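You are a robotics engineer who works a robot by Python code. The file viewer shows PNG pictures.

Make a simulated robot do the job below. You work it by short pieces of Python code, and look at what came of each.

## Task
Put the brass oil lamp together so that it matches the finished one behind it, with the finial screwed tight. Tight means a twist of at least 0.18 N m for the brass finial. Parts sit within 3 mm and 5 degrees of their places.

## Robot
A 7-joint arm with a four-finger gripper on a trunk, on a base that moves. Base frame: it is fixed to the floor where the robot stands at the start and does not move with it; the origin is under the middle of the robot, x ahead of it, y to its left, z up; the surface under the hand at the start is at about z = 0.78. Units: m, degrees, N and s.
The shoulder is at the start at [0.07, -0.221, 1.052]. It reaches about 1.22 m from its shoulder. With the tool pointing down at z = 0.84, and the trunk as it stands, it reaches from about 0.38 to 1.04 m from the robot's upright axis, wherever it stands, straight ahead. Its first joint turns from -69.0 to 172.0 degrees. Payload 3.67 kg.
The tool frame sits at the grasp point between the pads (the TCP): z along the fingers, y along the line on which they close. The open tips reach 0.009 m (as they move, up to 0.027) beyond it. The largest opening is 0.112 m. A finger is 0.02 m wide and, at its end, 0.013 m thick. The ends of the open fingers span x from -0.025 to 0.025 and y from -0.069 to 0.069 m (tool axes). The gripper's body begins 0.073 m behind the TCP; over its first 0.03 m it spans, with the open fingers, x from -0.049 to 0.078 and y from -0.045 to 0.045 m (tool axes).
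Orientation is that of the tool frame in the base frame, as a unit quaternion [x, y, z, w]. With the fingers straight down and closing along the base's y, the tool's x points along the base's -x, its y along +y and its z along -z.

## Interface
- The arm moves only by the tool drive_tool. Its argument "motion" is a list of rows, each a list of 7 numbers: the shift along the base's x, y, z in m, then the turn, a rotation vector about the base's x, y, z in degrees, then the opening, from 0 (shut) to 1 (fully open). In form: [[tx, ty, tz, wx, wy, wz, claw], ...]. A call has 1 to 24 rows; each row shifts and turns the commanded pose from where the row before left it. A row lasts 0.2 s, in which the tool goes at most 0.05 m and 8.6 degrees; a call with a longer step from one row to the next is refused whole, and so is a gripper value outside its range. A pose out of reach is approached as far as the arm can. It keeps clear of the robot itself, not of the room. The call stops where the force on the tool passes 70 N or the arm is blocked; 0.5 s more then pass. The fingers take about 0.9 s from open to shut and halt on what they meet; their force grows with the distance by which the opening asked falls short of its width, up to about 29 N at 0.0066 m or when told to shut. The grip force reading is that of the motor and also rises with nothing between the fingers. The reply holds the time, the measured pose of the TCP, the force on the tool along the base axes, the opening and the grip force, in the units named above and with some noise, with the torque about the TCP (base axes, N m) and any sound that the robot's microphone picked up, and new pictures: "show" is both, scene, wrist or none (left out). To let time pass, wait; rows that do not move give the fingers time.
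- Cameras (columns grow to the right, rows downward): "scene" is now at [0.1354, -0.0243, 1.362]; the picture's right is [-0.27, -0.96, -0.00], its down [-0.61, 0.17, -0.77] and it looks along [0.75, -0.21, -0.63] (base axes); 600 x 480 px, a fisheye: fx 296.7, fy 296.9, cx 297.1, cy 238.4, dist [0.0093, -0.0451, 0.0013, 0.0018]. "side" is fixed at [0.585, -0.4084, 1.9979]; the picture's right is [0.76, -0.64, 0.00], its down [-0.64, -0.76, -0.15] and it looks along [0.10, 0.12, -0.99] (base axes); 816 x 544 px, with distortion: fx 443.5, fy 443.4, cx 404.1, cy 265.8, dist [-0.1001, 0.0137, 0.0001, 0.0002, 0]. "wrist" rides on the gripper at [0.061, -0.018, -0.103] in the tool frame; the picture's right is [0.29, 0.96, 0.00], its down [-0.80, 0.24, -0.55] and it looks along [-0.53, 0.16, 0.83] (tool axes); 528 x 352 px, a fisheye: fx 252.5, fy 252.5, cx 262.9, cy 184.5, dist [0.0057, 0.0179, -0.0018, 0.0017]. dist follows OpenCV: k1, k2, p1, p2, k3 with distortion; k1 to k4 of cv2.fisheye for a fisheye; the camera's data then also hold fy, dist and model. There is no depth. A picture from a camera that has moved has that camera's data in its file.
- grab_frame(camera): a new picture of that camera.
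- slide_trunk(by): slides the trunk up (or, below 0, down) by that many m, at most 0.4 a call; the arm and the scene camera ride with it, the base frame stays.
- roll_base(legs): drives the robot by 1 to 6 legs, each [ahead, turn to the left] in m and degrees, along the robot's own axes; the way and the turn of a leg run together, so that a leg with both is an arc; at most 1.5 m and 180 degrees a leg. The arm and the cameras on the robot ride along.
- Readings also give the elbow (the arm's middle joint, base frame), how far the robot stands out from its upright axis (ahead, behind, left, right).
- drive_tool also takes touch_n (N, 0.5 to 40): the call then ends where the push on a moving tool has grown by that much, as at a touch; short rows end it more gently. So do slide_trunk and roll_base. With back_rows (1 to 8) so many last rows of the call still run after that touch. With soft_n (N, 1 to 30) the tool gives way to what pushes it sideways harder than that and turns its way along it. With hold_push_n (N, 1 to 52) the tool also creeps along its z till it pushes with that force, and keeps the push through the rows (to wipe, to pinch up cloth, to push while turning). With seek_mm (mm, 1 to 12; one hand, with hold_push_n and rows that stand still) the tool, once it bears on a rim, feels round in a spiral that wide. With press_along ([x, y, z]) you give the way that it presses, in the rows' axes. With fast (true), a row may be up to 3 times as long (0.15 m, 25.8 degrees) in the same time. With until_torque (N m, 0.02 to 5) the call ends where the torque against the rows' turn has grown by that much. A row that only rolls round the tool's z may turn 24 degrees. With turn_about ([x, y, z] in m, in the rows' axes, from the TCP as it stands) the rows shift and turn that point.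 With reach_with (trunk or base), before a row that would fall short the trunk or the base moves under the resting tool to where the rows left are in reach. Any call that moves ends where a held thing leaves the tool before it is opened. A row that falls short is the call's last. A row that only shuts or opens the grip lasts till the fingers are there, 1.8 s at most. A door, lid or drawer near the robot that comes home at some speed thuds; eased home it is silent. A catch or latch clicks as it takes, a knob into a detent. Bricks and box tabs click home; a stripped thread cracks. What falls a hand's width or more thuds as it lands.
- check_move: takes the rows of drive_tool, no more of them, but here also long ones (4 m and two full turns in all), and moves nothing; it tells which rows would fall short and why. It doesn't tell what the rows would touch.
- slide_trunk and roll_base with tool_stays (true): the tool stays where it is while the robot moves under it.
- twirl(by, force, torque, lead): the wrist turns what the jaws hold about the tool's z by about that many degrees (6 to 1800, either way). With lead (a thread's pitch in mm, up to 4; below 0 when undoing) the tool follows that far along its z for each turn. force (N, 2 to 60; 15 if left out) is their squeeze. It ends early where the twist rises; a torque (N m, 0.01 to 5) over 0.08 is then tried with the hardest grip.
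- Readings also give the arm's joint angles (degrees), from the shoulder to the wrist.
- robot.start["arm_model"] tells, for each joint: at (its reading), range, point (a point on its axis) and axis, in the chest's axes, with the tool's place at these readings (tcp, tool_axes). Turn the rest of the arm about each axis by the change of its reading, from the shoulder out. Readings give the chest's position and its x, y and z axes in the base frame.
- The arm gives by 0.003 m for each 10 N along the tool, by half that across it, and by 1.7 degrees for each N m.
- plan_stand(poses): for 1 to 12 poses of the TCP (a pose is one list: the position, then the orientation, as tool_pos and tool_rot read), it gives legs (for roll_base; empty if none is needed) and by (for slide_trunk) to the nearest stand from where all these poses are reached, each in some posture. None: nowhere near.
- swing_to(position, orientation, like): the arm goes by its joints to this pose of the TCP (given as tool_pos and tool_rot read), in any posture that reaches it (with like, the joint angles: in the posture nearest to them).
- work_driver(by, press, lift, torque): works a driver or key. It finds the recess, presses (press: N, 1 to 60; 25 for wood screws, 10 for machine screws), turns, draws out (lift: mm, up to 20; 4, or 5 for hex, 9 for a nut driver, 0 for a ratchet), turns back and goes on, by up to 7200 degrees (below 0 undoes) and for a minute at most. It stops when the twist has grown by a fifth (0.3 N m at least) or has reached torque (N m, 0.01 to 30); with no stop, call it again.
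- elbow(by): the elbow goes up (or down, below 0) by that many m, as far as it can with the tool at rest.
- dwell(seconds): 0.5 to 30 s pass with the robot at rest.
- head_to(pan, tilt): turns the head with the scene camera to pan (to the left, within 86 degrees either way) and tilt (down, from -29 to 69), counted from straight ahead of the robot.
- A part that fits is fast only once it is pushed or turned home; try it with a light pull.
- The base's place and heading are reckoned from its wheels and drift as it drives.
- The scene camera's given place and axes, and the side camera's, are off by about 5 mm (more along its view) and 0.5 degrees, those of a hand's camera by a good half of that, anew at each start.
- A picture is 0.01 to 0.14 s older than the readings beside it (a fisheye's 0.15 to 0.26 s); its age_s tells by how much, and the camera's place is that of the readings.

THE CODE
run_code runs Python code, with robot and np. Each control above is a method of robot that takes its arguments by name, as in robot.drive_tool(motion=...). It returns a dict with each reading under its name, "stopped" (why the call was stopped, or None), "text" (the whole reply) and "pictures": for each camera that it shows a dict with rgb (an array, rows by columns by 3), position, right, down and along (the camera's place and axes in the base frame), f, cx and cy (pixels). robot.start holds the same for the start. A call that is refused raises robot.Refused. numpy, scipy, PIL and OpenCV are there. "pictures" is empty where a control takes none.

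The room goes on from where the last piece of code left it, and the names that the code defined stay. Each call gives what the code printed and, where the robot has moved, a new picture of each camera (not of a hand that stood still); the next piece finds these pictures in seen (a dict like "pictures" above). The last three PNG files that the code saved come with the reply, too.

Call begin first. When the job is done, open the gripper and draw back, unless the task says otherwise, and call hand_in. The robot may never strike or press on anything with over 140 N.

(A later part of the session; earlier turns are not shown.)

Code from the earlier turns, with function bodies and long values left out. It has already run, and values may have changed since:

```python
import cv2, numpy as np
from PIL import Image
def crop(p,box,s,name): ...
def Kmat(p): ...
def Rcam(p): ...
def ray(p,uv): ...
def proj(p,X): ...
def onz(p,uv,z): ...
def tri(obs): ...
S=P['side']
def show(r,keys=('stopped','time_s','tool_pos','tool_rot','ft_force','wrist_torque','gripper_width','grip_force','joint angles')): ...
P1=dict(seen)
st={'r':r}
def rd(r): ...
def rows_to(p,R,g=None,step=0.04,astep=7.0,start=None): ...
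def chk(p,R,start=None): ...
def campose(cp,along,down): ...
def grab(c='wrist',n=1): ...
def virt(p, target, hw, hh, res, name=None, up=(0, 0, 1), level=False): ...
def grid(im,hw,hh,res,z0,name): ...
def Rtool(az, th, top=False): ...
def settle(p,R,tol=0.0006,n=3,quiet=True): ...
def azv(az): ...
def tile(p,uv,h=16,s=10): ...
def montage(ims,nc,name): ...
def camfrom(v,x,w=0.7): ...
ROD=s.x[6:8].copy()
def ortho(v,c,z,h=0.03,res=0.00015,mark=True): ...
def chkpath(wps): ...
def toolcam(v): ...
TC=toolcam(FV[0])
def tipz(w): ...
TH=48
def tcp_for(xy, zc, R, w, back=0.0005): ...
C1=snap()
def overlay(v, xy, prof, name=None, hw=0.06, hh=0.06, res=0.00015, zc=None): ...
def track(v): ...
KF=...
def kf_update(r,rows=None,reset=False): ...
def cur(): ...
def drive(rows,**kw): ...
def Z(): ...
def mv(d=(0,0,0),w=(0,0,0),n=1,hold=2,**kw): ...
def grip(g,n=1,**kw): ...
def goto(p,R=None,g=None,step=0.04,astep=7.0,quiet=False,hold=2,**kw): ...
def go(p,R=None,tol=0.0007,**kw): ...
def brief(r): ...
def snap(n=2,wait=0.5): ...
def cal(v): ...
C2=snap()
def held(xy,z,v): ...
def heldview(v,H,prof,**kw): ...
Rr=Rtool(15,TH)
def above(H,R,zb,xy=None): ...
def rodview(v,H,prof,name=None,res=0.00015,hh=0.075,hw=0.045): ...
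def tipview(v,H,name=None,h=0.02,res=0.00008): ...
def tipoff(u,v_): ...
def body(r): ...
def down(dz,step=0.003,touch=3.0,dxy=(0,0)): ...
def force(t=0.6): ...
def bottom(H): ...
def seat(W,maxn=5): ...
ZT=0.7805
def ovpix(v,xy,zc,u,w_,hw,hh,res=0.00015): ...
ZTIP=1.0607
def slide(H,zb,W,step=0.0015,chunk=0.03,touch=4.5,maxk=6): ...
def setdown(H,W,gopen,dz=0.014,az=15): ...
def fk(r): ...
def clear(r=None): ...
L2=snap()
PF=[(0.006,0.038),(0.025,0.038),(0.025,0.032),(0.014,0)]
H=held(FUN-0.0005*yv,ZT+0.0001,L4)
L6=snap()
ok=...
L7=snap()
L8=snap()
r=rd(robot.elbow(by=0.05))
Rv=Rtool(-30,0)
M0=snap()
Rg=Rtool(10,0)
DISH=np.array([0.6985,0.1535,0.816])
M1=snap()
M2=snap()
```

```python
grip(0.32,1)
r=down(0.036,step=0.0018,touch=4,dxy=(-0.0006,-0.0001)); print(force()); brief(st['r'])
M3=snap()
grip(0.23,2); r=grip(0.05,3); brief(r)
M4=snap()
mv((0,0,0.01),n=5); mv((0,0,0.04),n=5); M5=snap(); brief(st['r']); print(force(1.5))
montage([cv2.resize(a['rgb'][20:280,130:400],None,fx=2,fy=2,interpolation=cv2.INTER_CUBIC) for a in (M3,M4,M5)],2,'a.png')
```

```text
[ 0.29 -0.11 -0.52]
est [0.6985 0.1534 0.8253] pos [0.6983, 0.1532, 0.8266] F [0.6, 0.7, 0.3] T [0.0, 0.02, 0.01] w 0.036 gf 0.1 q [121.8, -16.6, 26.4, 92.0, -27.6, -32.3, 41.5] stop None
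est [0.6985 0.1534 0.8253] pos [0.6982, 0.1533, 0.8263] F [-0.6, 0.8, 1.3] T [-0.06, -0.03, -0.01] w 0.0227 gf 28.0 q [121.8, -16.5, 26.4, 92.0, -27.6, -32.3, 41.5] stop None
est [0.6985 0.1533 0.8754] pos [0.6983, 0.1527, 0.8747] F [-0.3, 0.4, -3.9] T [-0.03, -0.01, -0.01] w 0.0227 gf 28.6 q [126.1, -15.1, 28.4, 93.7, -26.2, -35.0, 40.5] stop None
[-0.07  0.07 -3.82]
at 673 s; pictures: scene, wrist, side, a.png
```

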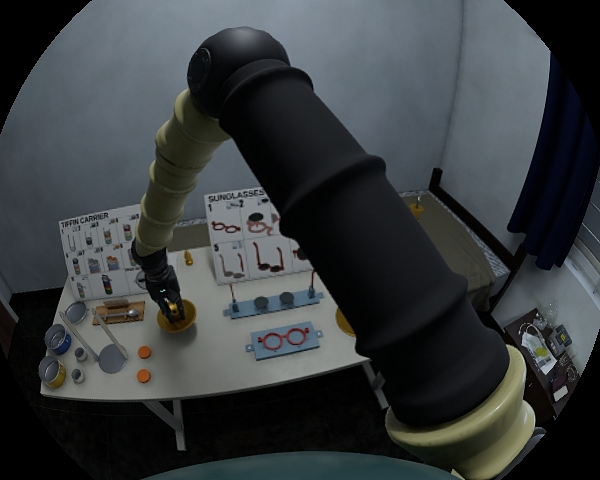

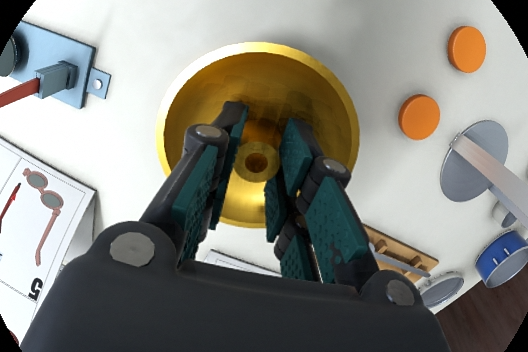

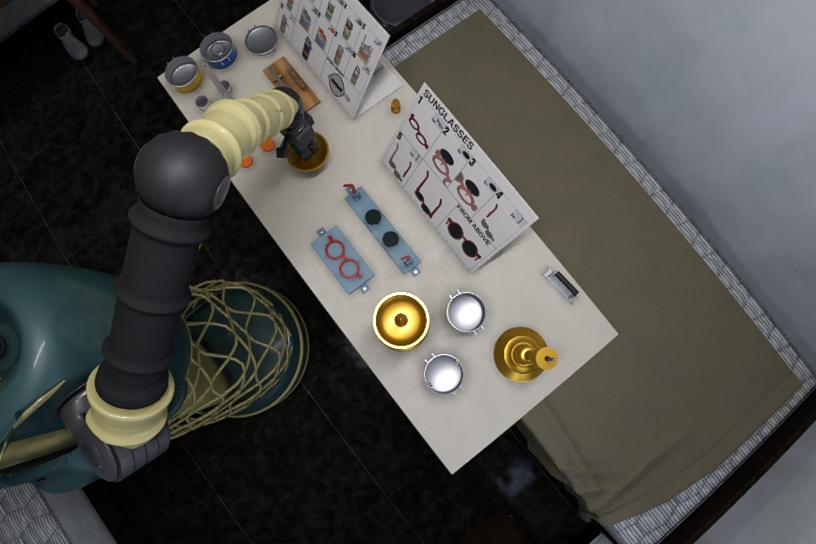

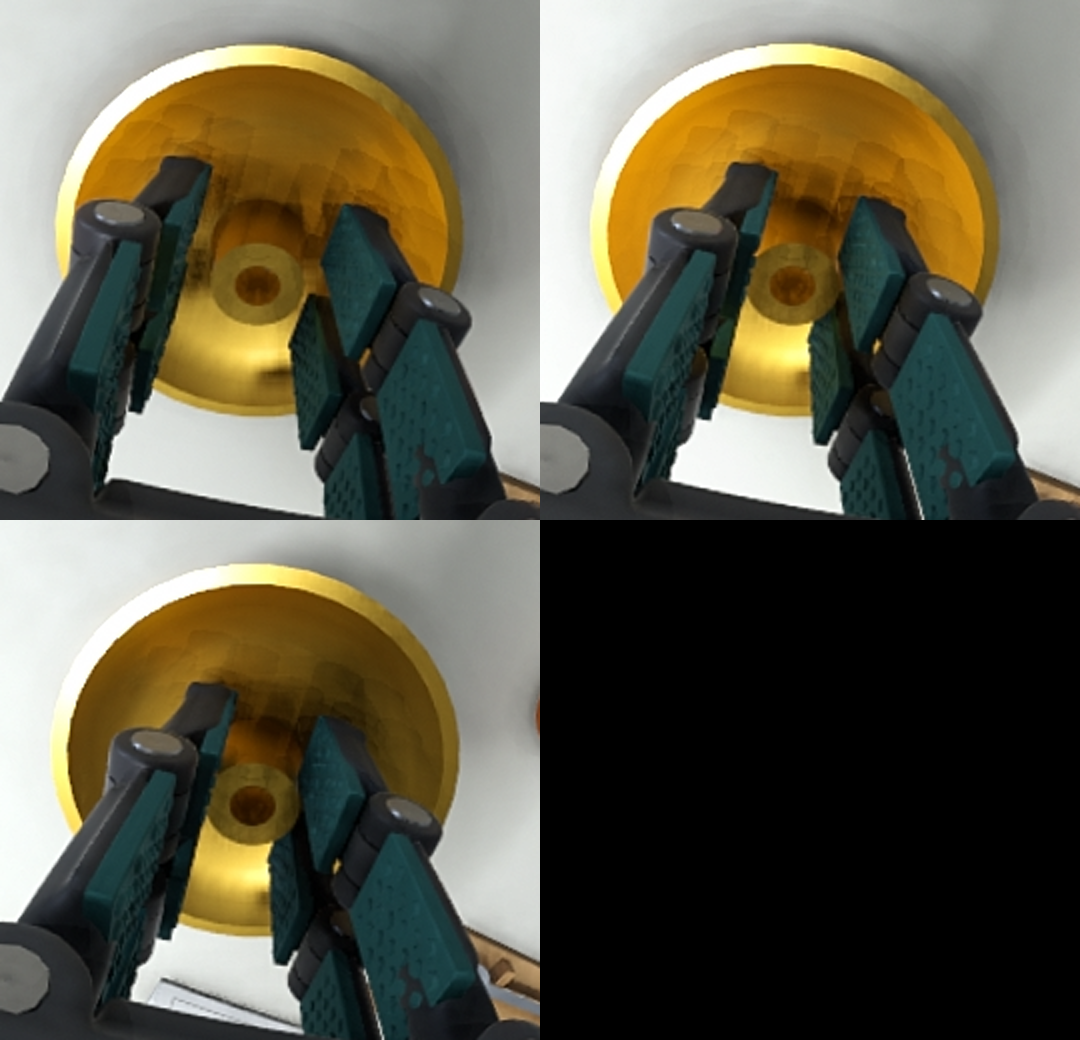

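```python
hz=KF['p'][2]-0.05-0.816
ht=onz(TC,(256,162),hz)[0]; print('hub top in tool',ht)
H=dict(p=ht+[0,0,0.0355],ax=np.array([0,0,-1.]))
goto([0.70,0.14,1.17],Rg,step=0.02); clear()
goto([0.73,-0.25,1.22],Rtool(-10,0),step=0.02); clear()
goto([0.78,-0.62,1.21],Rv,step=0.02); clear()
go(above(H,Rv,ZTIP+0.05,ROD+[0.0,-0.0002]),Rv,step=0.015); clear()
go(above(H,Rv,ZTIP+0.03,ROD+[0.0,-0.0002]),Rv,step=0.005)
go(above(H,Rv,ZTIP+0.01,ROD+[0.0,-0.0002]),Rv,step=0.005); M6=snap(); print(bottom(H),force(),cur()[1].apply([0,0,1]))
Image.fromarray(cv2.resize(M6['rgb'][20:280,130:400],None,fx=3,fy=3,interpolation=cv2.INTER_CUBIC)).save('a.png')
```

```text
hub top in tool [ 0.0006 -0.0004  0.0094]
est [0.7001 0.1395 1.1698] pos [0.7003, 0.1389, 1.1695] F [0.9, 0.7, -3.1] T [0.0, 0.02, 0.03] w 0.0227 gf 29.1 q [144.9, -4.6, 38.0, 91.7, -20.9, -58.8, 36.1] stop None
clear: fore-rod 0.822 hand-rod 0.821 fore-lamp 0.55 upper-lamp 0.509 elbow [0.3899, -0.1575, 1.612] chest [0.0006, 0.0002, 1.2037]
est [ 0.7302 -0.2505  1.2206] pos [0.7305, -0.251, 1.2212] F [0.3, -0.8, -4.0] T [-0.01, -0.04, 0.01] w 0.0227 gf 28.8 q [154.6, 20.3, 16.3, 99.5, -28.0, -62.8, 30.7] stop None
clear: fore-rod 0.555 hand-rod 0.474 fore-lamp 0.376 upper-lamp 0.513 elbow [0.3099, -0.3932, 1.6324] chest [0.0017, -0.0012, 1.2039]
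est [ 0.7801 -0.6196  1.2087] pos [0.7802, -0.6193, 1.2074] F [-0.5, 0.4, -3.9] T [-0.03, 0.01, -0.01] w 0.0227 gf 28.7 q [148.6, 35.9, 0.8, 73.9, -32.1, -72.2, 21.0] stop None
clear: fore-rod 0.37 hand-rod 0.238 fore-lamp 0.422 upper-lamp 0.48 elbow [0.321, -0.5254, 1.5459] chest [0.0015, -0.0013, 1.204]
est [ 0.7893 -0.6521  1.1556] pos [0.789, -0.6519, 1.1557] F [-0.2, 0.3, -4.0] T [0.01, 0.0, -0.03] w 0.0227 gf 29.5 q [144.2, 38.1, 0.8, 71.6, -32.7, -69.5, 18.8] stop None
clear: fore-rod 0.316 hand-rod 0.183 fore-lamp 0.403 upper-lamp 0.463 elbow [0.3371, -0.5451, 1.5137] chest [0.0001, -0.002, 1.2041]
est [ 0.7891 -0.6523  1.1353] pos [0.7882, -0.6527, 1.1346] F [0.8, -0.1, -3.5] T [0.02, 0.02, -0.01] w 0.0227 gf 28.6 q [143.2, 38.0, 0.5, 72.4, -32.9, -67.8, 19.1] stop None
est [ 0.7897 -0.6522  1.1159] pos [0.7906, -0.6523, 1.1168] F [0.4, -0.2, -5.0] T [-0.01, -0.03, 0.0] w 0.0227 gf 29.3 q [142.1, 38.4, 0.5, 72.8, -32.8, -66.5, 18.7] stop None
[ 0.7889 -0.6522  1.071 ] [-0.18  0.02 -4.42] [-0.0008  0.0015 -1.    ]
at 693 s; pictures: scene, wrist, side, a.png
```

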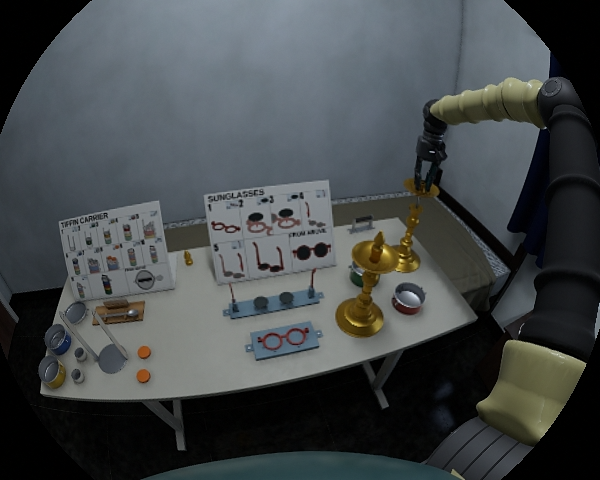

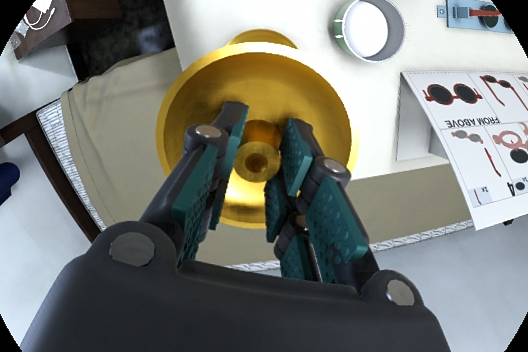

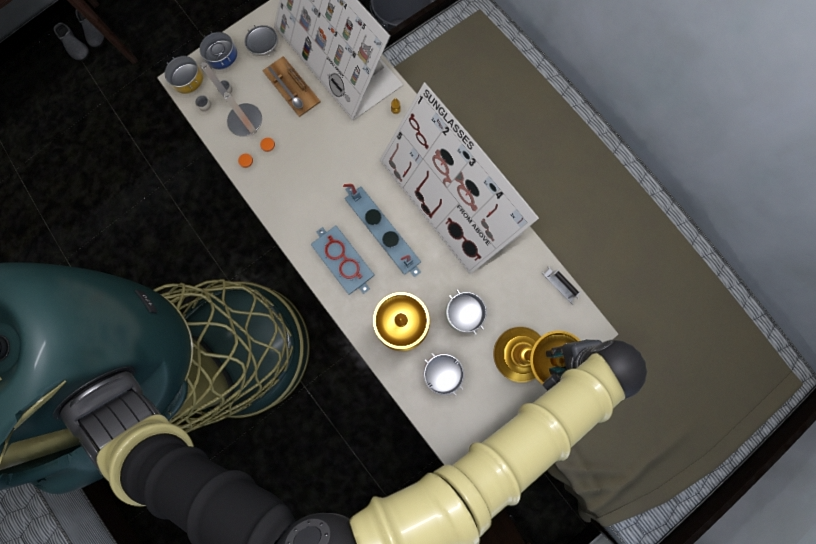

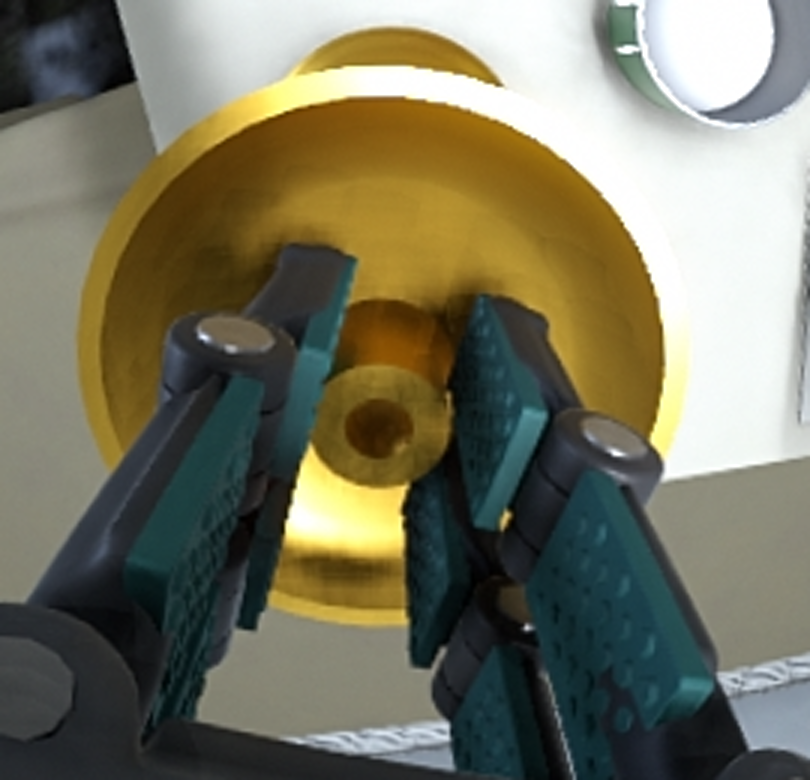

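```python
pc=above(H,Rv,ZTIP+0.015); yv=Rv.apply([0,1,0]); xv=Rv.apply([1,0,0])
go(pc,Rv)
go(pc+0.09*yv-0.02*xv,Rv,step=0.015); M7=snap()
go(pc-0.09*yv-0.02*xv,Rv,step=0.015); M8=snap()
montage([ortho(v,ROD,ZTIP,h=0.02,res=0.00008,mark=(0.003,0.006)) for v in (M7,M8)],2,'a.png')
```

```text
est [ 0.7894 -0.6521  1.1205] pos [0.7894, -0.6527, 1.1203] F [0.6, -1.0, -4.2] T [0.0, 0.01, 0.03] w 0.0227 gf 28.7 q [142.3, 38.3, 0.5, 72.6, -32.6, -66.8, 18.6] stop None
est [ 0.8516 -0.5836  1.1206] pos [0.8512, -0.5824, 1.1206] F [0.4, 1.2, -4.5] T [-0.05, 0.03, 0.03] w 0.0227 gf 28.5 q [136.2, 32.9, 5.6, 68.0, -29.7, -67.6, 22.0] stop None
est [ 0.7619 -0.7398  1.1203] pos [0.7626, -0.7395, 1.1193] F [-0.8, -0.7, -3.5] T [0.02, -0.01, 0.0] w 0.0227 gf 28.6 q [142.5, 43.1, -1.5, 67.0, -34.3, -69.7, 12.6] stop None
at 703 s; pictures: scene, wrist, side, a.png
```

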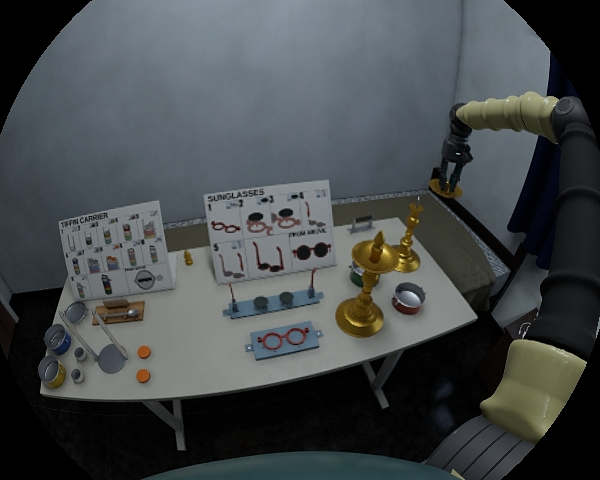

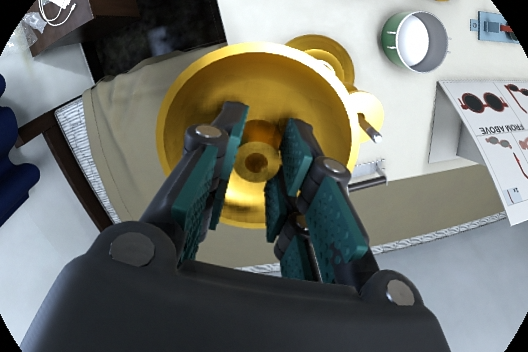

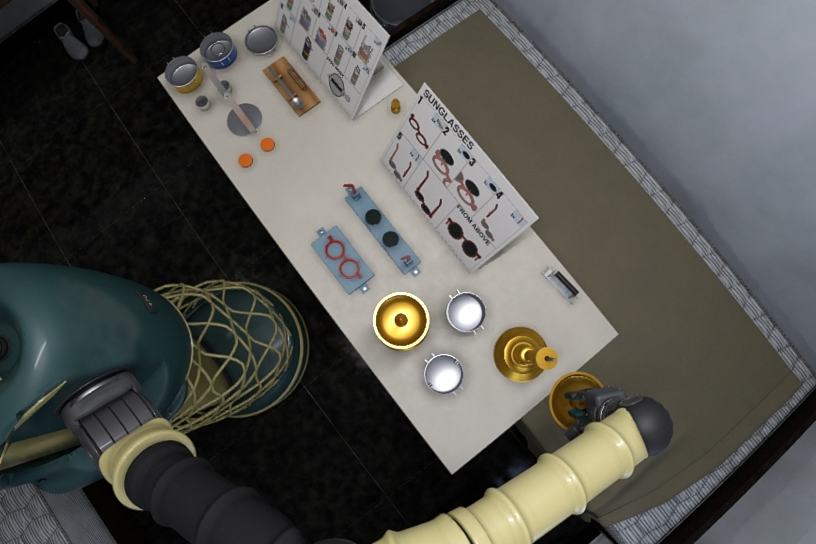

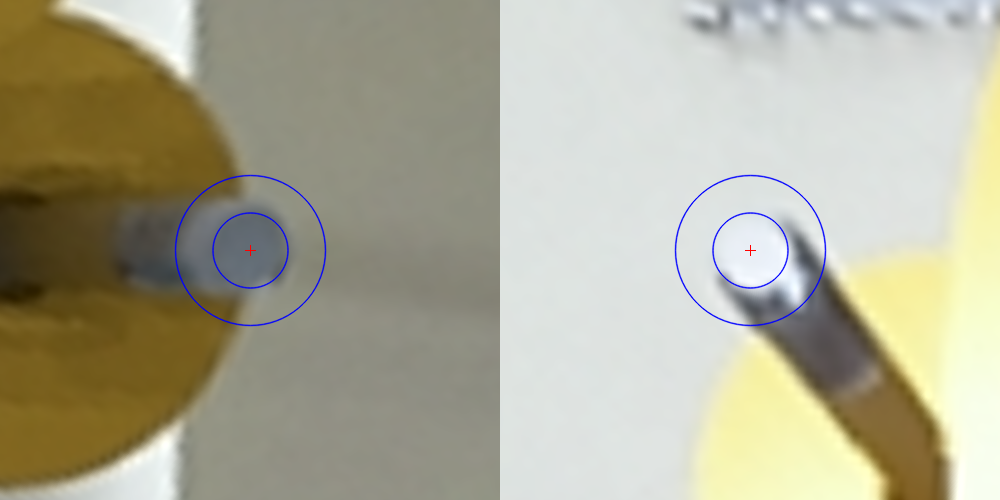

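```python
go(above(H,Rv,ZTIP+0.015,ROD+[0.0001,0]),Rv,step=0.012)
go(above(H,Rv,ZTIP+0.007,ROD+[0.0001,0]),Rv,step=0.003)
ok=slide(H,1.045,3.9,step=0.001,touch=3.5,maxk=3,chunk=0.012)
if ok: ok=slide(H,1.02,3.9,step=0.001,touch=4,maxk=4,chunk=0.014)
M9=snap(); brief(st['r'])
Image.fromarray(cv2.resize(M9['rgb'][20:280,130:400],None,fx=3,fy=3,interpolation=cv2.INTER_CUBIC)).save('a.png')
```

```text
est [ 0.7892 -0.6524  1.1204] pos [0.7885, -0.6537, 1.1201] F [0.0, -0.6, -5.2] T [0.01, -0.02, 0.0] w 0.0227 gf 29.0 q [142.3, 38.9, 1.1, 72.9, -33.8, -66.9, 19.6] stop None
est [ 0.7894 -0.6518  1.1125] pos [0.7892, -0.6514, 1.1123] F [0.2, -0.3, -4.3] T [0.02, 0.03, -0.03] w 0.0227 gf 28.7 q [141.8, 38.8, 1.1, 73.1, -33.7, -66.2, 19.7] stop None
STOP: stopped in row 12: the force on the tool changed by as much as was asked; the commanded pose now lies on the row's line, as far along as the tool got
  b [ 0.7882 -0.6509  1.0585] F [-0.09  0.22 -3.85] lean -0.0012 w 0.0227
STOP: stopped in row 8: the force on the tool changed by as much as was asked; the commanded pose now lies on the row's line, as far along as the tool got
  b [ 0.7892 -0.6521  1.0525] F [-1.83 -1.68 -3.77] lean -0.0013 w 0.0227
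  shifted [-0.0006 -0.0005] [-1.27 -1.13 -4.73]
  b [ 0.7881 -0.6518  1.0455] F [-0.02 -0.57 -3.81] lean -0.0013 w 0.0227
  b [ 0.7881 -0.6523  1.0316] F [-0.39 -0.17 -4.51] lean -0.0013 w 0.0227
  b [ 0.7879 -0.6521  1.0197] F [ 0.   -0.62 -4.22] lean -0.0013 w 0.0227
est [ 0.7887 -0.652   1.0646] pos [0.7879, -0.6515, 1.0638] F [0.3, 0.3, -4.4] T [-0.02, 0.03, -0.01] w 0.0227 gf 28.2 q [139.1, 39.3, 0.6, 74.6, -33.6, -61.9, 19.9] stop None
at 724 s; pictures: scene, wrist, side, a.png
```

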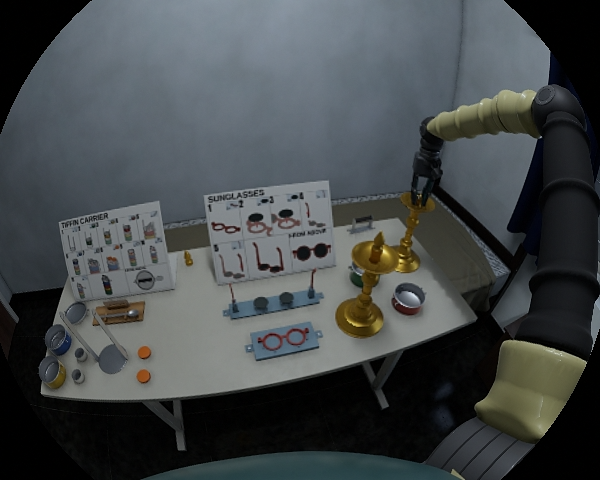

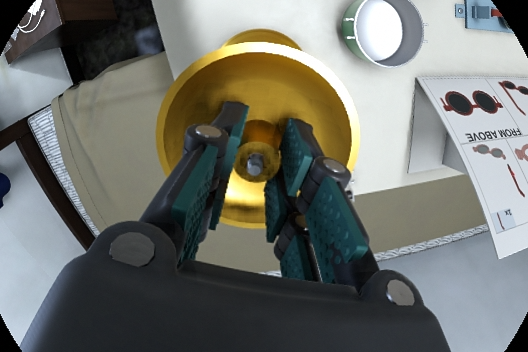

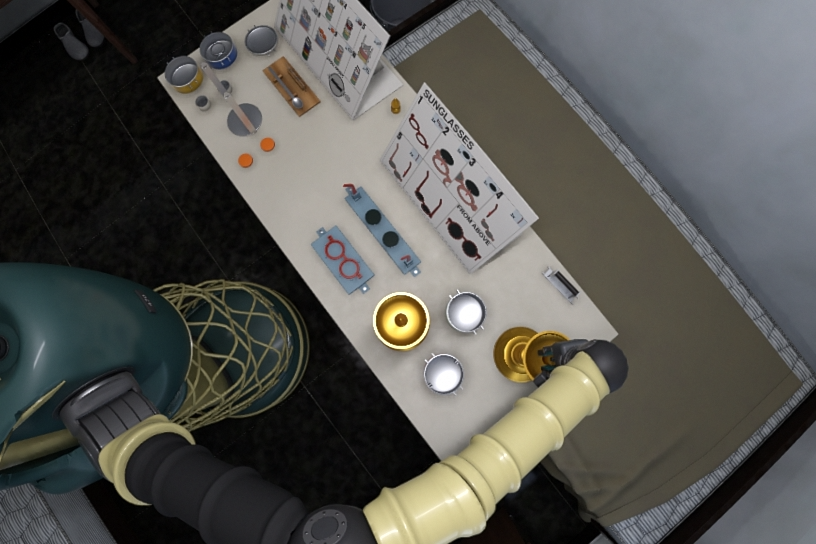

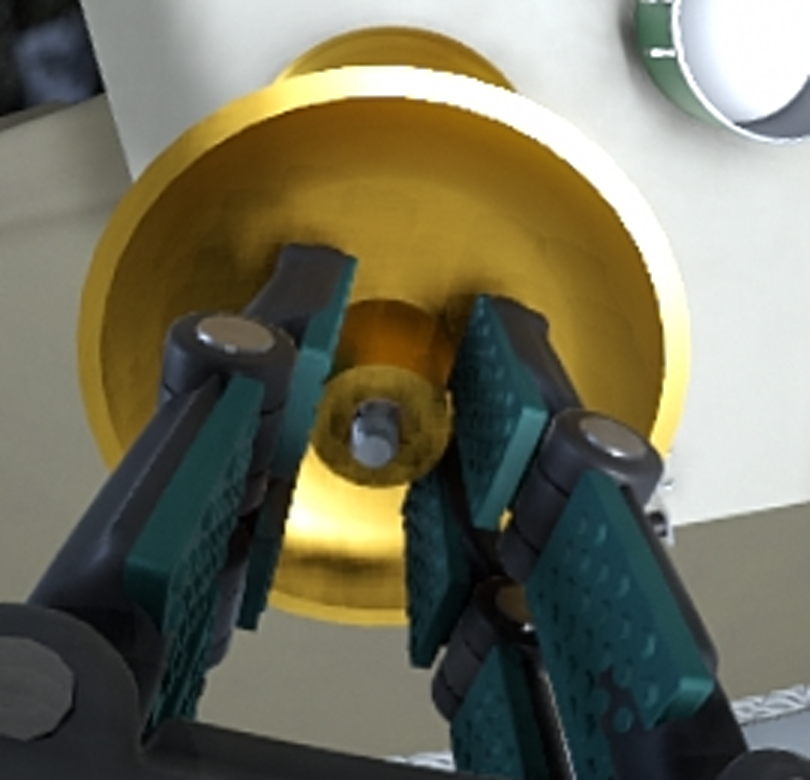

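```python
if setdown(H,4.1,0.36,dz=0.012):
    p,R=cur(); goto(p+[0,0,0.045],R,step=0.008)
M10=snap()
montage([ortho(M10,ROD,z,h=0.025,res=0.0001,mark=m) for z,m in ((ZTIP,(0.003,)),(1.049,(0.006,0.012)))],2,'a.png')
print(tri([(cal(C2),(230,221)),(cal(L2),(8,127)),(cal(C1),(233,197))]))
print(tri([(cal(C1),(238.5,171)),(cal(L2),(21,95)),(S,(395.5,110))]))
```

```text
STOP: stopped in row 9: the force on the tool changed by as much as was asked; the commanded pose now lies on the row's line, as far along as the tool got
[ 0.7876 -0.6525  1.0137] [ 0.36 -0.91 -2.83]
seat [ 0.7878 -0.6525  1.013 ] [-0.79 -0.6  -0.32]
est [ 0.789  -0.6524  1.0573] pos [0.7903, -0.6524, 1.0562] F [0.3, 0.4, 0.3] T [-0.01, -0.02, 0.0] w 0.0404 gf 0.1 q [138.7, 39.4, 0.6, 74.8, -33.7, -61.0, 19.4] stop None
est [ 0.7889 -0.6521  1.1025] pos [0.7887, -0.6514, 1.1035] F [-0.3, -0.2, -0.2] T [0.0, 0.0, 0.02] w 0.0404 gf 0.1 q [141.6, 38.4, 0.0, 73.8, -32.7, -64.5, 18.7] stop None
(array([0.9925, 0.1211, 0.843 ]), [array([-0.6, -1.7]), array([-0.2,  1.7]), array([0.5, 0.4])])
(array([0.9903, 0.1166, 0.7818]), [array([-0.6, -0.9]), array([-1.5, -0.9]), array([-1.1, -1.4])])
at 736 s; pictures: scene, wrist, side, a.png
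```

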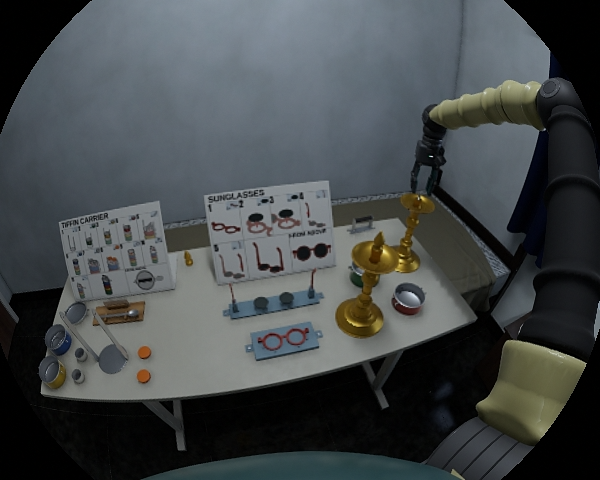

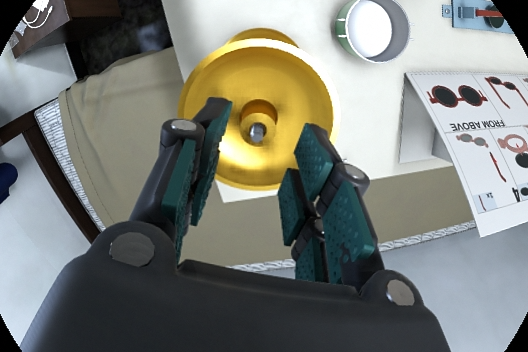

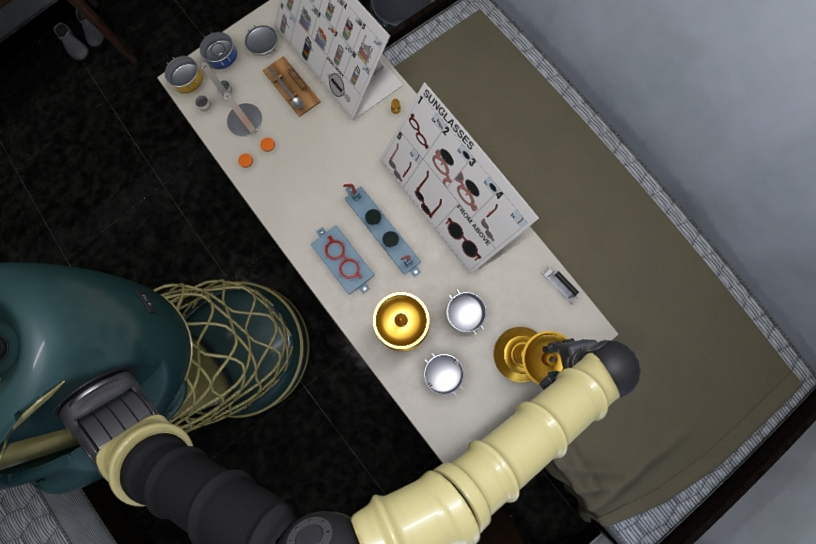

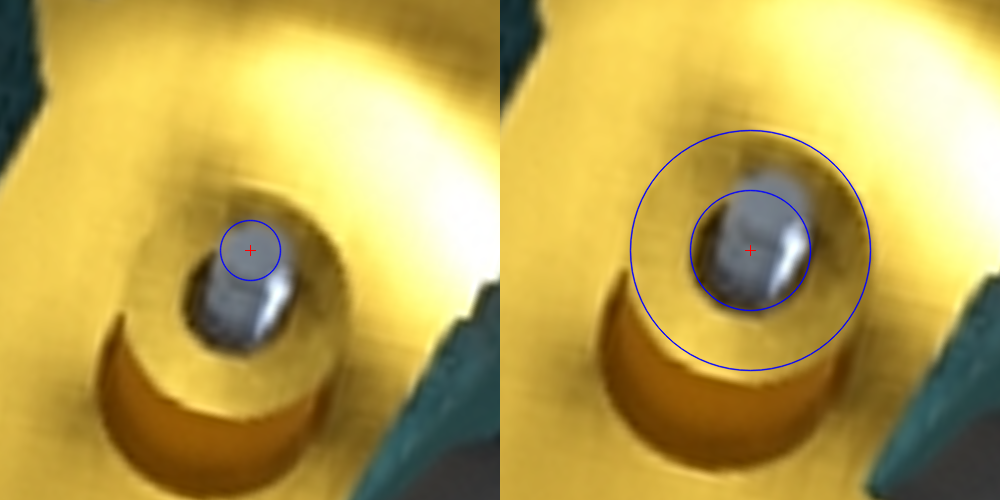

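```python
goto([0.78,-0.63,1.2],Rv,step=0.03)
r=rd(robot.elbow(by=0.08)); kf_update(r,None); clear()
goto([0.75,-0.25,1.22],Rtool(-10,0),step=0.03); clear()
go([0.82,0.08,1.18],Rtool(0,0),g=1.0,step=0.03); N1=snap(); clear()
go([0.93,0.115,1.15],Rtool(0,0),step=0.02); N2=snap(); clear()
montage([cv2.resize(a['rgb'],None,fx=2,fy=2,interpolation=cv2.INTER_CUBIC) for a in (N1,N2)],1,'a.png')
```

```text
est [ 0.78   -0.63    1.2006] pos [0.78, -0.6299, 1.202] F [-0.3, -0.6, -0.5] T [-0.05, 0.03, 0.04] w 0.0404 gf 0.0 q [147.9, 35.6, -0.4, 73.2, -31.1, -71.9, 19.7] stop None
clear: fore-rod 0.363 hand-rod 0.231 fore-lamp 0.417 upper-lamp 0.47 elbow [0.3719, -0.4185, 1.5775] chest [0.0018, -0.0007, 1.2046]
est [ 0.7493 -0.2507  1.2206] pos [0.7483, -0.2516, 1.2214] F [0.0, 0.0, -0.1] T [-0.02, -0.02, 0.02] w 0.0404 gf 0.0 q [155.3, 0.9, -2.4, 96.9, 0.2, -58.4, 7.8] stop None
clear: fore-rod 0.555 hand-rod 0.474 fore-lamp 0.383 upper-lamp 0.532 elbow [0.3201, -0.2286, 1.6628] chest [0.0007, 0.0001, 1.2048]
est [0.8203 0.0799 1.1802] pos [0.8211, 0.0795, 1.1806] F [0.4, -1.3, -0.8] T [0.01, 0.02, 0.02] w 0.1117 gf 0.2 q [141.9, -13.2, 18.0, 76.1, -1.0, -63.9, 22.2] stop None
clear: fore-rod 0.799 hand-rod 0.763 fore-lamp 0.547 upper-lamp 0.508 elbow [0.4086, -0.0934, 1.5788] chest [0.0009, 0.0001, 1.2062]
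est [0.9302 0.1146 1.1497] pos [0.9306, 0.1139, 1.149] F [0.0, -0.7, -0.8] T [-0.04, -0.03, 0.01] w 0.1117 gf 0.0 q [125.3, -15.4, 17.2, 49.7, -5.8, -74.4, 23.8] stop None
clear: fore-rod 0.768 hand-rod 0.8 fore-lamp 0.5 upper-lamp 0.445 elbow [0.4951, -0.0725, 1.4623] chest [0.0008, 0.0001, 1.2063]
at 751 s; pictures: scene, wrist, side, a.png
```

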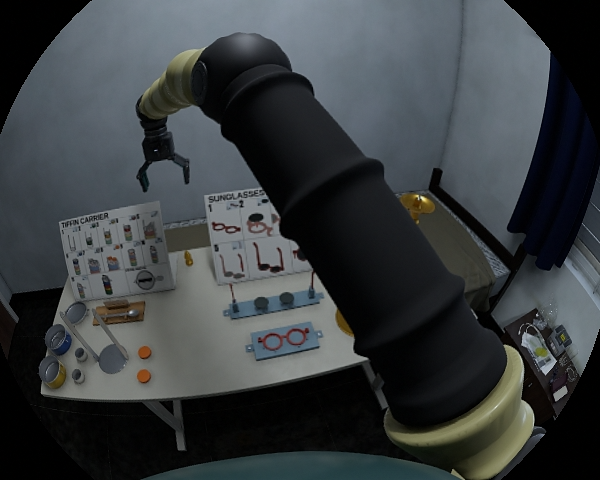

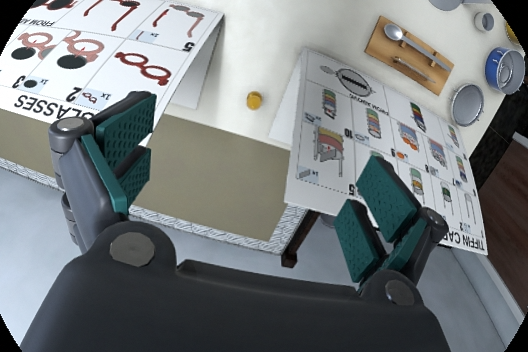

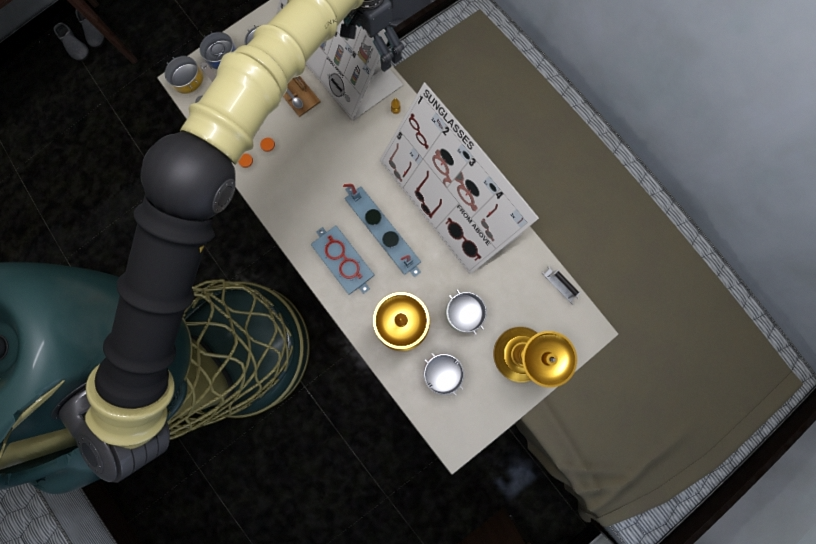

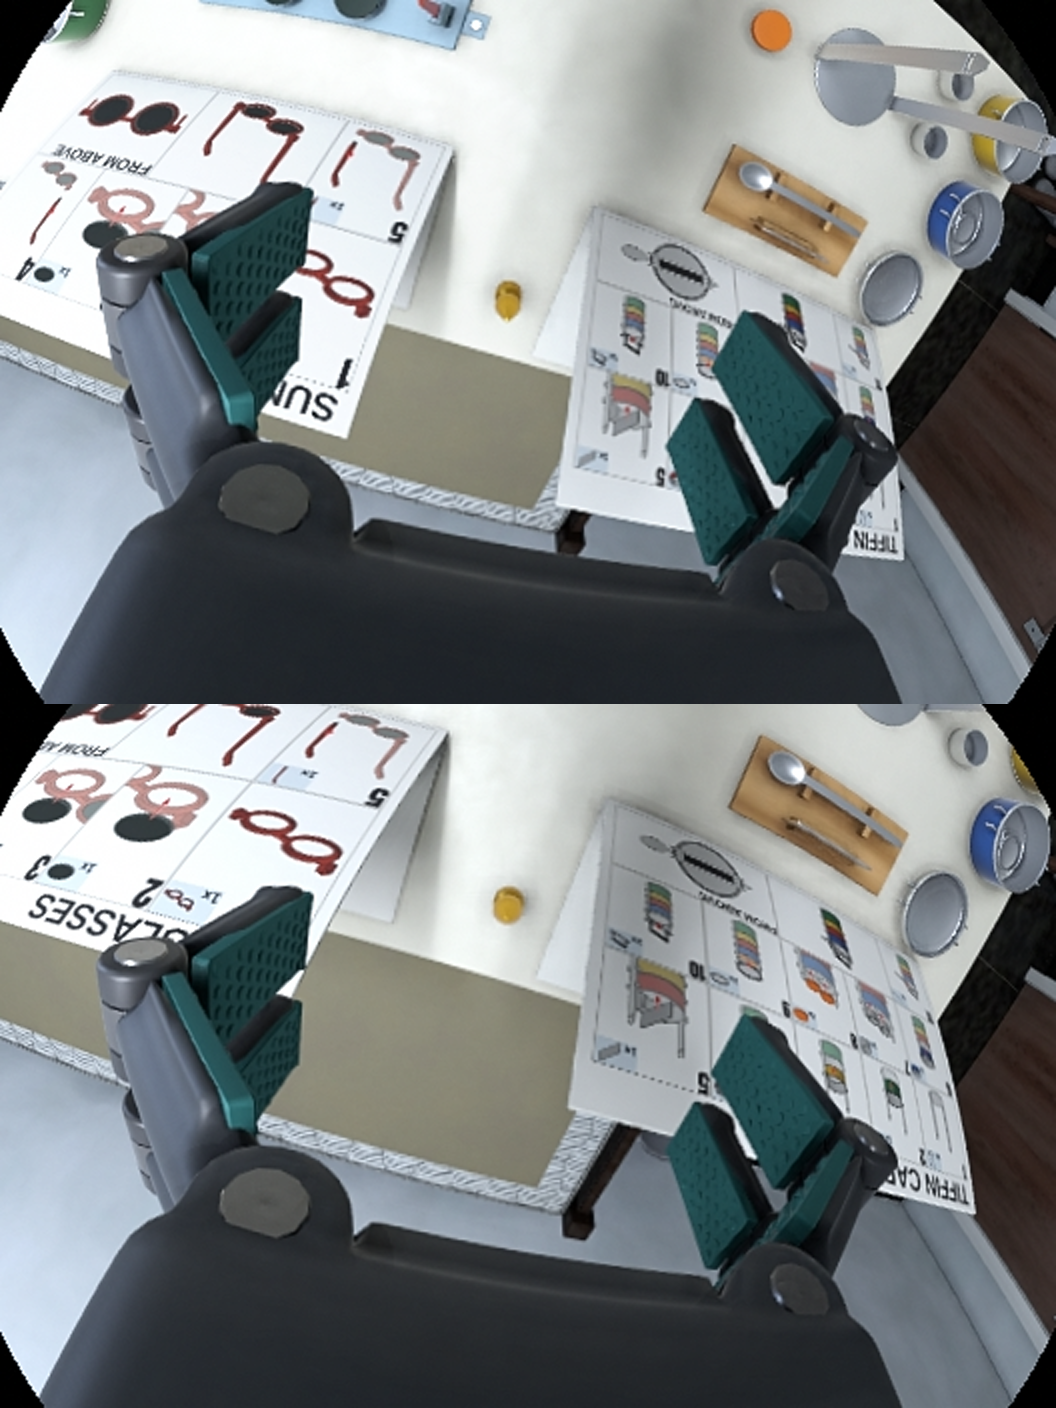

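```python
n1,n2=cal(N1),cal(N2)
SG_top=tri([(n1,(174,218.5)),(S,(424,83)),(P1['scene'],(205,194))]);print('sun top',SG_top)
SG_bot=tri([(n1,(225,72)),(n2,(223,12.5))]);print('sun bot',SG_bot)
TF_top=tri([(n1,(278.5,251.5)),(n2,(284,202))]);print('tif top',TF_top)
TF_bot=tri([(n1,(297,103)),(n2,(303,47))]);print('tif bot',TF_bot)
print('sun back',onz(n2,(196,109),ZT),'tif back',onz(n2,(268,137),ZT))
print('finial tip',tri([(n1,(253.5,160.5)),(cal(C2),(230,221)),(cal(L2),(8,127)),(cal(C1),(233,197))]))
FIN=np.array([0.991,0.119])
print(chkpath([(np.r_[FIN,1.1],Rtool(0,0)),(np.r_[FIN,0.95],Rtool(0,0)),(np.r_[FIN,0.808],Rtool(0,0))]))
```

```text
sun top (array([1.0025, 0.0156, 1.0399]), [array([0.6, 0.2]), array([-0.7, -1.5]), array([1.3, 0.3])])
sun bot (array([0.8457, 0.0188, 0.7839]), [array([ 1. , -0.1]), array([-1.1,  0.1])])
tif top (array([1.0208, 0.1697, 1.04  ]), [array([-0.2, -0. ]), array([0.3, 0. ])])
tif bot (array([0.8656, 0.1731, 0.7864]), [array([0.3, 0. ]), array([-0.3, -0. ])])
sun back [[1.0376 0.0135 0.7805]] tif back [[1.0568 0.1678 0.7805]]
finial tip (array([0.9905, 0.1205, 0.843 ]), [array([0.9, 0.5]), array([-1. , -1.8]), array([-0.2,  1.6]), array([0.1, 0.2])])
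(5, 'every row is in reach')
at 751 s; pictures: scene, wrist, side
```

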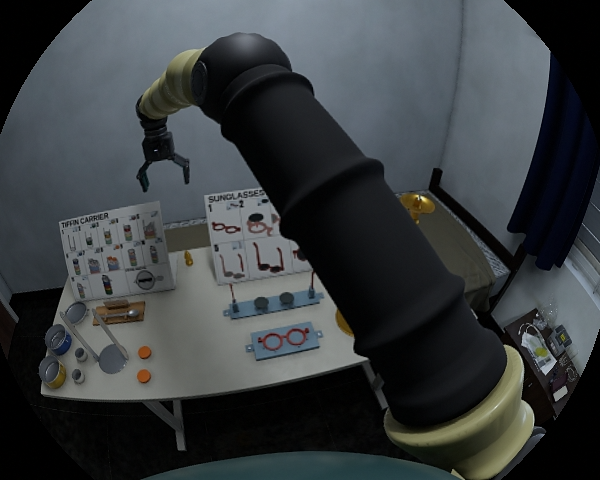

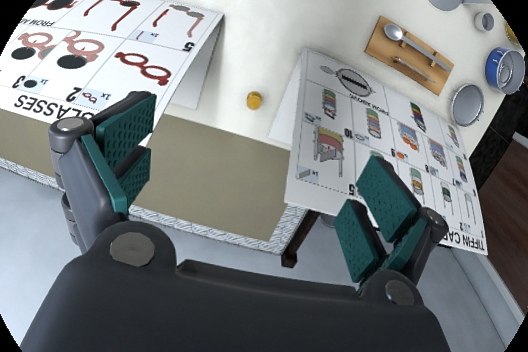

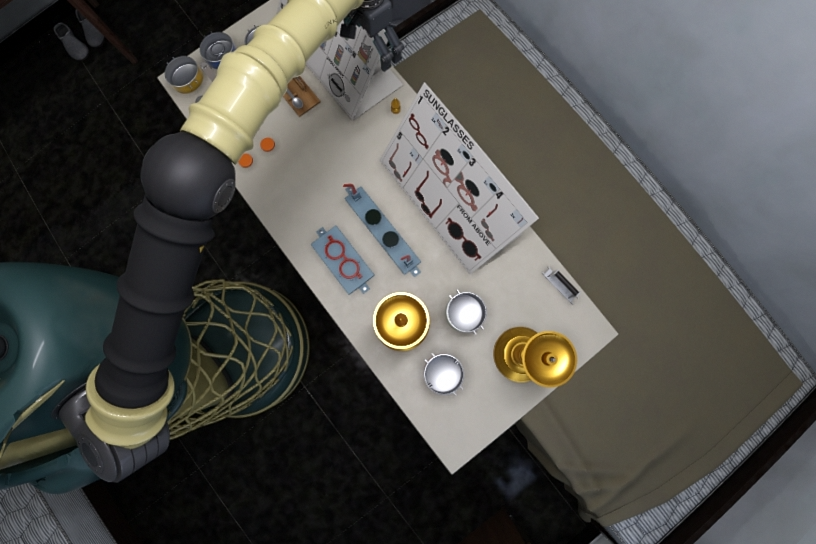

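```python
def boxpts(x,y,z,d=0.008):
    g=[np.linspace(a,b,max(2,int(abs(b-a)/d)+1)) for a,b in (x,y,z)]
    return np.stack(np.meshgrid(*g),-1).reshape(-1,3)
def handpts(w):
    P_=[boxpts((-0.025,0.025),(-w/2-0.014,w/2+0.014),(-0.02,0.026)),boxpts((-0.027,0.027),(-max(w/2+0.023,0.045),max(w/2+0.023,0.045)),(-0.075,-0.02)),
        boxpts((-0.049,0.049),(-0.046,0.046),(-0.15,-0.073)),boxpts((0.04,0.09),(-0.045,0.01),(-0.14,-0.085))]
    t=np.linspace(0,2*np.pi,30)
    P_+= [np.c_[0.052*np.cos(t),0.052*np.sin(t),np.full(30,z)] for z in np.arange(-0.28,-0.14,0.01)]
    return np.vstack(P_)
from scipy.spatial import cKDTree
def boardpts(bot,top,back,sg):
    P_=[]
    for dy in np.arange(0,0.1,0.006):
        for t in np.linspace(0,1,50):
            for a,b in ((bot,top),(bot,back),(back,top)): P_.append(a+(b-a)*t+[0,sg*dy,0])
    return np.array(P_)
BT=cKDTree(boardpts(TF_bot[0],TF_top[0],np.array([1.057,0.168,0.783]),1)); BS=cKDTree(boardpts(SG_bot[0],SG_top[0],np.array([1.038,0.0135,0.783]),-1))
FIN=np.array([0.9905,0.1205]); HP=handpts(0.042)
for th in (25,35,48,60):
    for az in (10,15,20,25,30,40):
        R=Rtool(az,th); p=tcp_for(FIN,ZT+0.02,R,0.026) if th>40 else np.r_[FIN,ZT+0.033]-R.apply([0.015,0,0.015])
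        X=np.vstack([p+[0,0,dz]+R.apply(HP) for dz in (0,0.02,0.04,0.06)])
        print(th,az,'tiffin',BT.query(X)[0].min().round(3),'sun',BS.query(X)[0].min().round(3),'minz',X[:,2].min().round(3))
```

```text
25 10 tiffin 0.004 sun 0.04 minz 0.799
25 15 tiffin 0.003 sun 0.031 minz 0.799
25 20 tiffin 0.002 sun 0.022 minz 0.799
25 25 tiffin 0.003 sun 0.014 minz 0.799
25 30 tiffin 0.003 sun 0.005 minz 0.799
25 40 tiffin 0.004 sun 0.001 minz 0.799
35 10 tiffin 0.005 sun 0.038 minz 0.799
35 15 tiffin 0.007 sun 0.028 minz 0.799
35 20 tiffin 0.007 sun 0.018 minz 0.799
35 25 tiffin 0.008 sun 0.009 minz 0.799
35 30 tiffin 0.01 sun 0.002 minz 0.799
35 40 tiffin 0.014 sun 0.001 minz 0.799
48 10 tiffin 0.009 sun 0.036 minz 0.801
48 15 tiffin 0.012 sun 0.025 minz 0.801
48 20 tiffin 0.013 sun 0.013 minz 0.801
48 25 tiffin 0.014 sun 0.004 minz 0.801
48 30 tiffin 0.016 sun 0.001 minz 0.801
48 40 tiffin 0.017 sun 0.0 minz 0.801
60 10 tiffin 0.011 sun 0.033 minz 0.8
60 15 tiffin 0.013 sun 0.021 minz 0.8
60 20 tiffin 0.016 sun 0.008 minz 0.8
60 25 tiffin 0.017 sun 0.003 minz 0.8
60 30 tiffin 0.019 sun 0.0 minz 0.8
60 40 tiffin 0.025 sun 0.001 minz 0.8
at 751 s; pictures: none, as the robot has not moved
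```

```python
Rg=Rtool(16,TH); pg=tcp_for(FIN,ZT+0.02,Rg,0.026); zv=Rg.apply([0,0,1])
print(chkpath([([0.80,0.07,1.15],Rg),(pg-0.25*zv,Rg),(pg,Rg)]))
goto([0.80,0.07,1.15],Rg,g=0.375,step=0.02,astep=4); clear()
goto(pg-0.25*zv,Rg,step=0.02); clear()
go(pg-0.12*zv,Rg,step=0.015); N3=snap(); clear()
go(pg-0.055*zv,Rg,step=0.01); N4=snap(); clear()
PFI=[(0.014,0),(0.014,0.013),(0.0133,0.033),(0.0005,0.063)]
montage([overlay(v,FIN,[(a,ZT+b) for a,b in PFI],hw=0.06,hh=0.06,res=0.0002) for v in (N3,N4)],2,'a.png')
```

```text
(8, 'every row is in reach')
est [0.7997 0.0697 1.15  ] pos [0.7994, 0.0694, 1.1499] F [-1.3, 0.1, -0.5] T [0.0, -0.03, 0.0] w 0.0419 gf 0.0 q [141.0, 9.7, 39.4, 110.8, -114.2, -31.6, 101.5] stop None
clear: fore-rod 0.697 hand-rod 0.721 fore-lamp 0.418 upper-lamp 0.47 elbow [0.4204, -0.2843, 1.5874] chest [0.0006, -0.0012, 1.2044]
est [0.8109 0.0687 1.0043] pos [0.8122, 0.0688, 1.0048] F [0.1, -0.1, 0.2] T [0.0, 0.03, 0.02] w 0.0419 gf 0.0 q [125.5, 10.7, 40.4, 109.8, -135.1, -38.7, 113.8] stop None
clear: fore-rod 0.604 hand-rod 0.697 fore-lamp 0.326 upper-lamp 0.378 elbow [0.5031, -0.2938, 1.4822] chest [-0.001, 0.0007, 1.2065]
est [0.903  0.0954 0.9167] pos [0.9038, 0.0957, 0.9165] F [0.2, -0.8, 0.3] T [-0.03, 0.0, -0.02] w 0.0419 gf 0.1 q [114.1, 5.5, 38.9, 93.1, -136.8, -33.6, 111.3] stop None
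clear: fore-rod 0.561 hand-rod 0.704 fore-lamp 0.292 upper-lamp 0.306 elbow [0.5577, -0.2489, 1.3913] chest [0.0005, -0.0008, 1.2048]
est [0.9489 0.1092 0.8735] pos [0.9484, 0.1107, 0.8737] F [-0.9, -0.8, -0.2] T [0.03, -0.01, 0.0] w 0.0419 gf 0.0 q [108.5, 2.1, 37.4, 83.2, -135.8, -29.9, 109.3] stop None
clear: fore-rod 0.553 hand-rod 0.718 fore-lamp 0.282 upper-lamp 0.28 elbow [0.5733, -0.2176, 1.3422] chest [0.0, 0.0003, 1.2057]
at 764 s; pictures: scene, wrist, side, a.png
```

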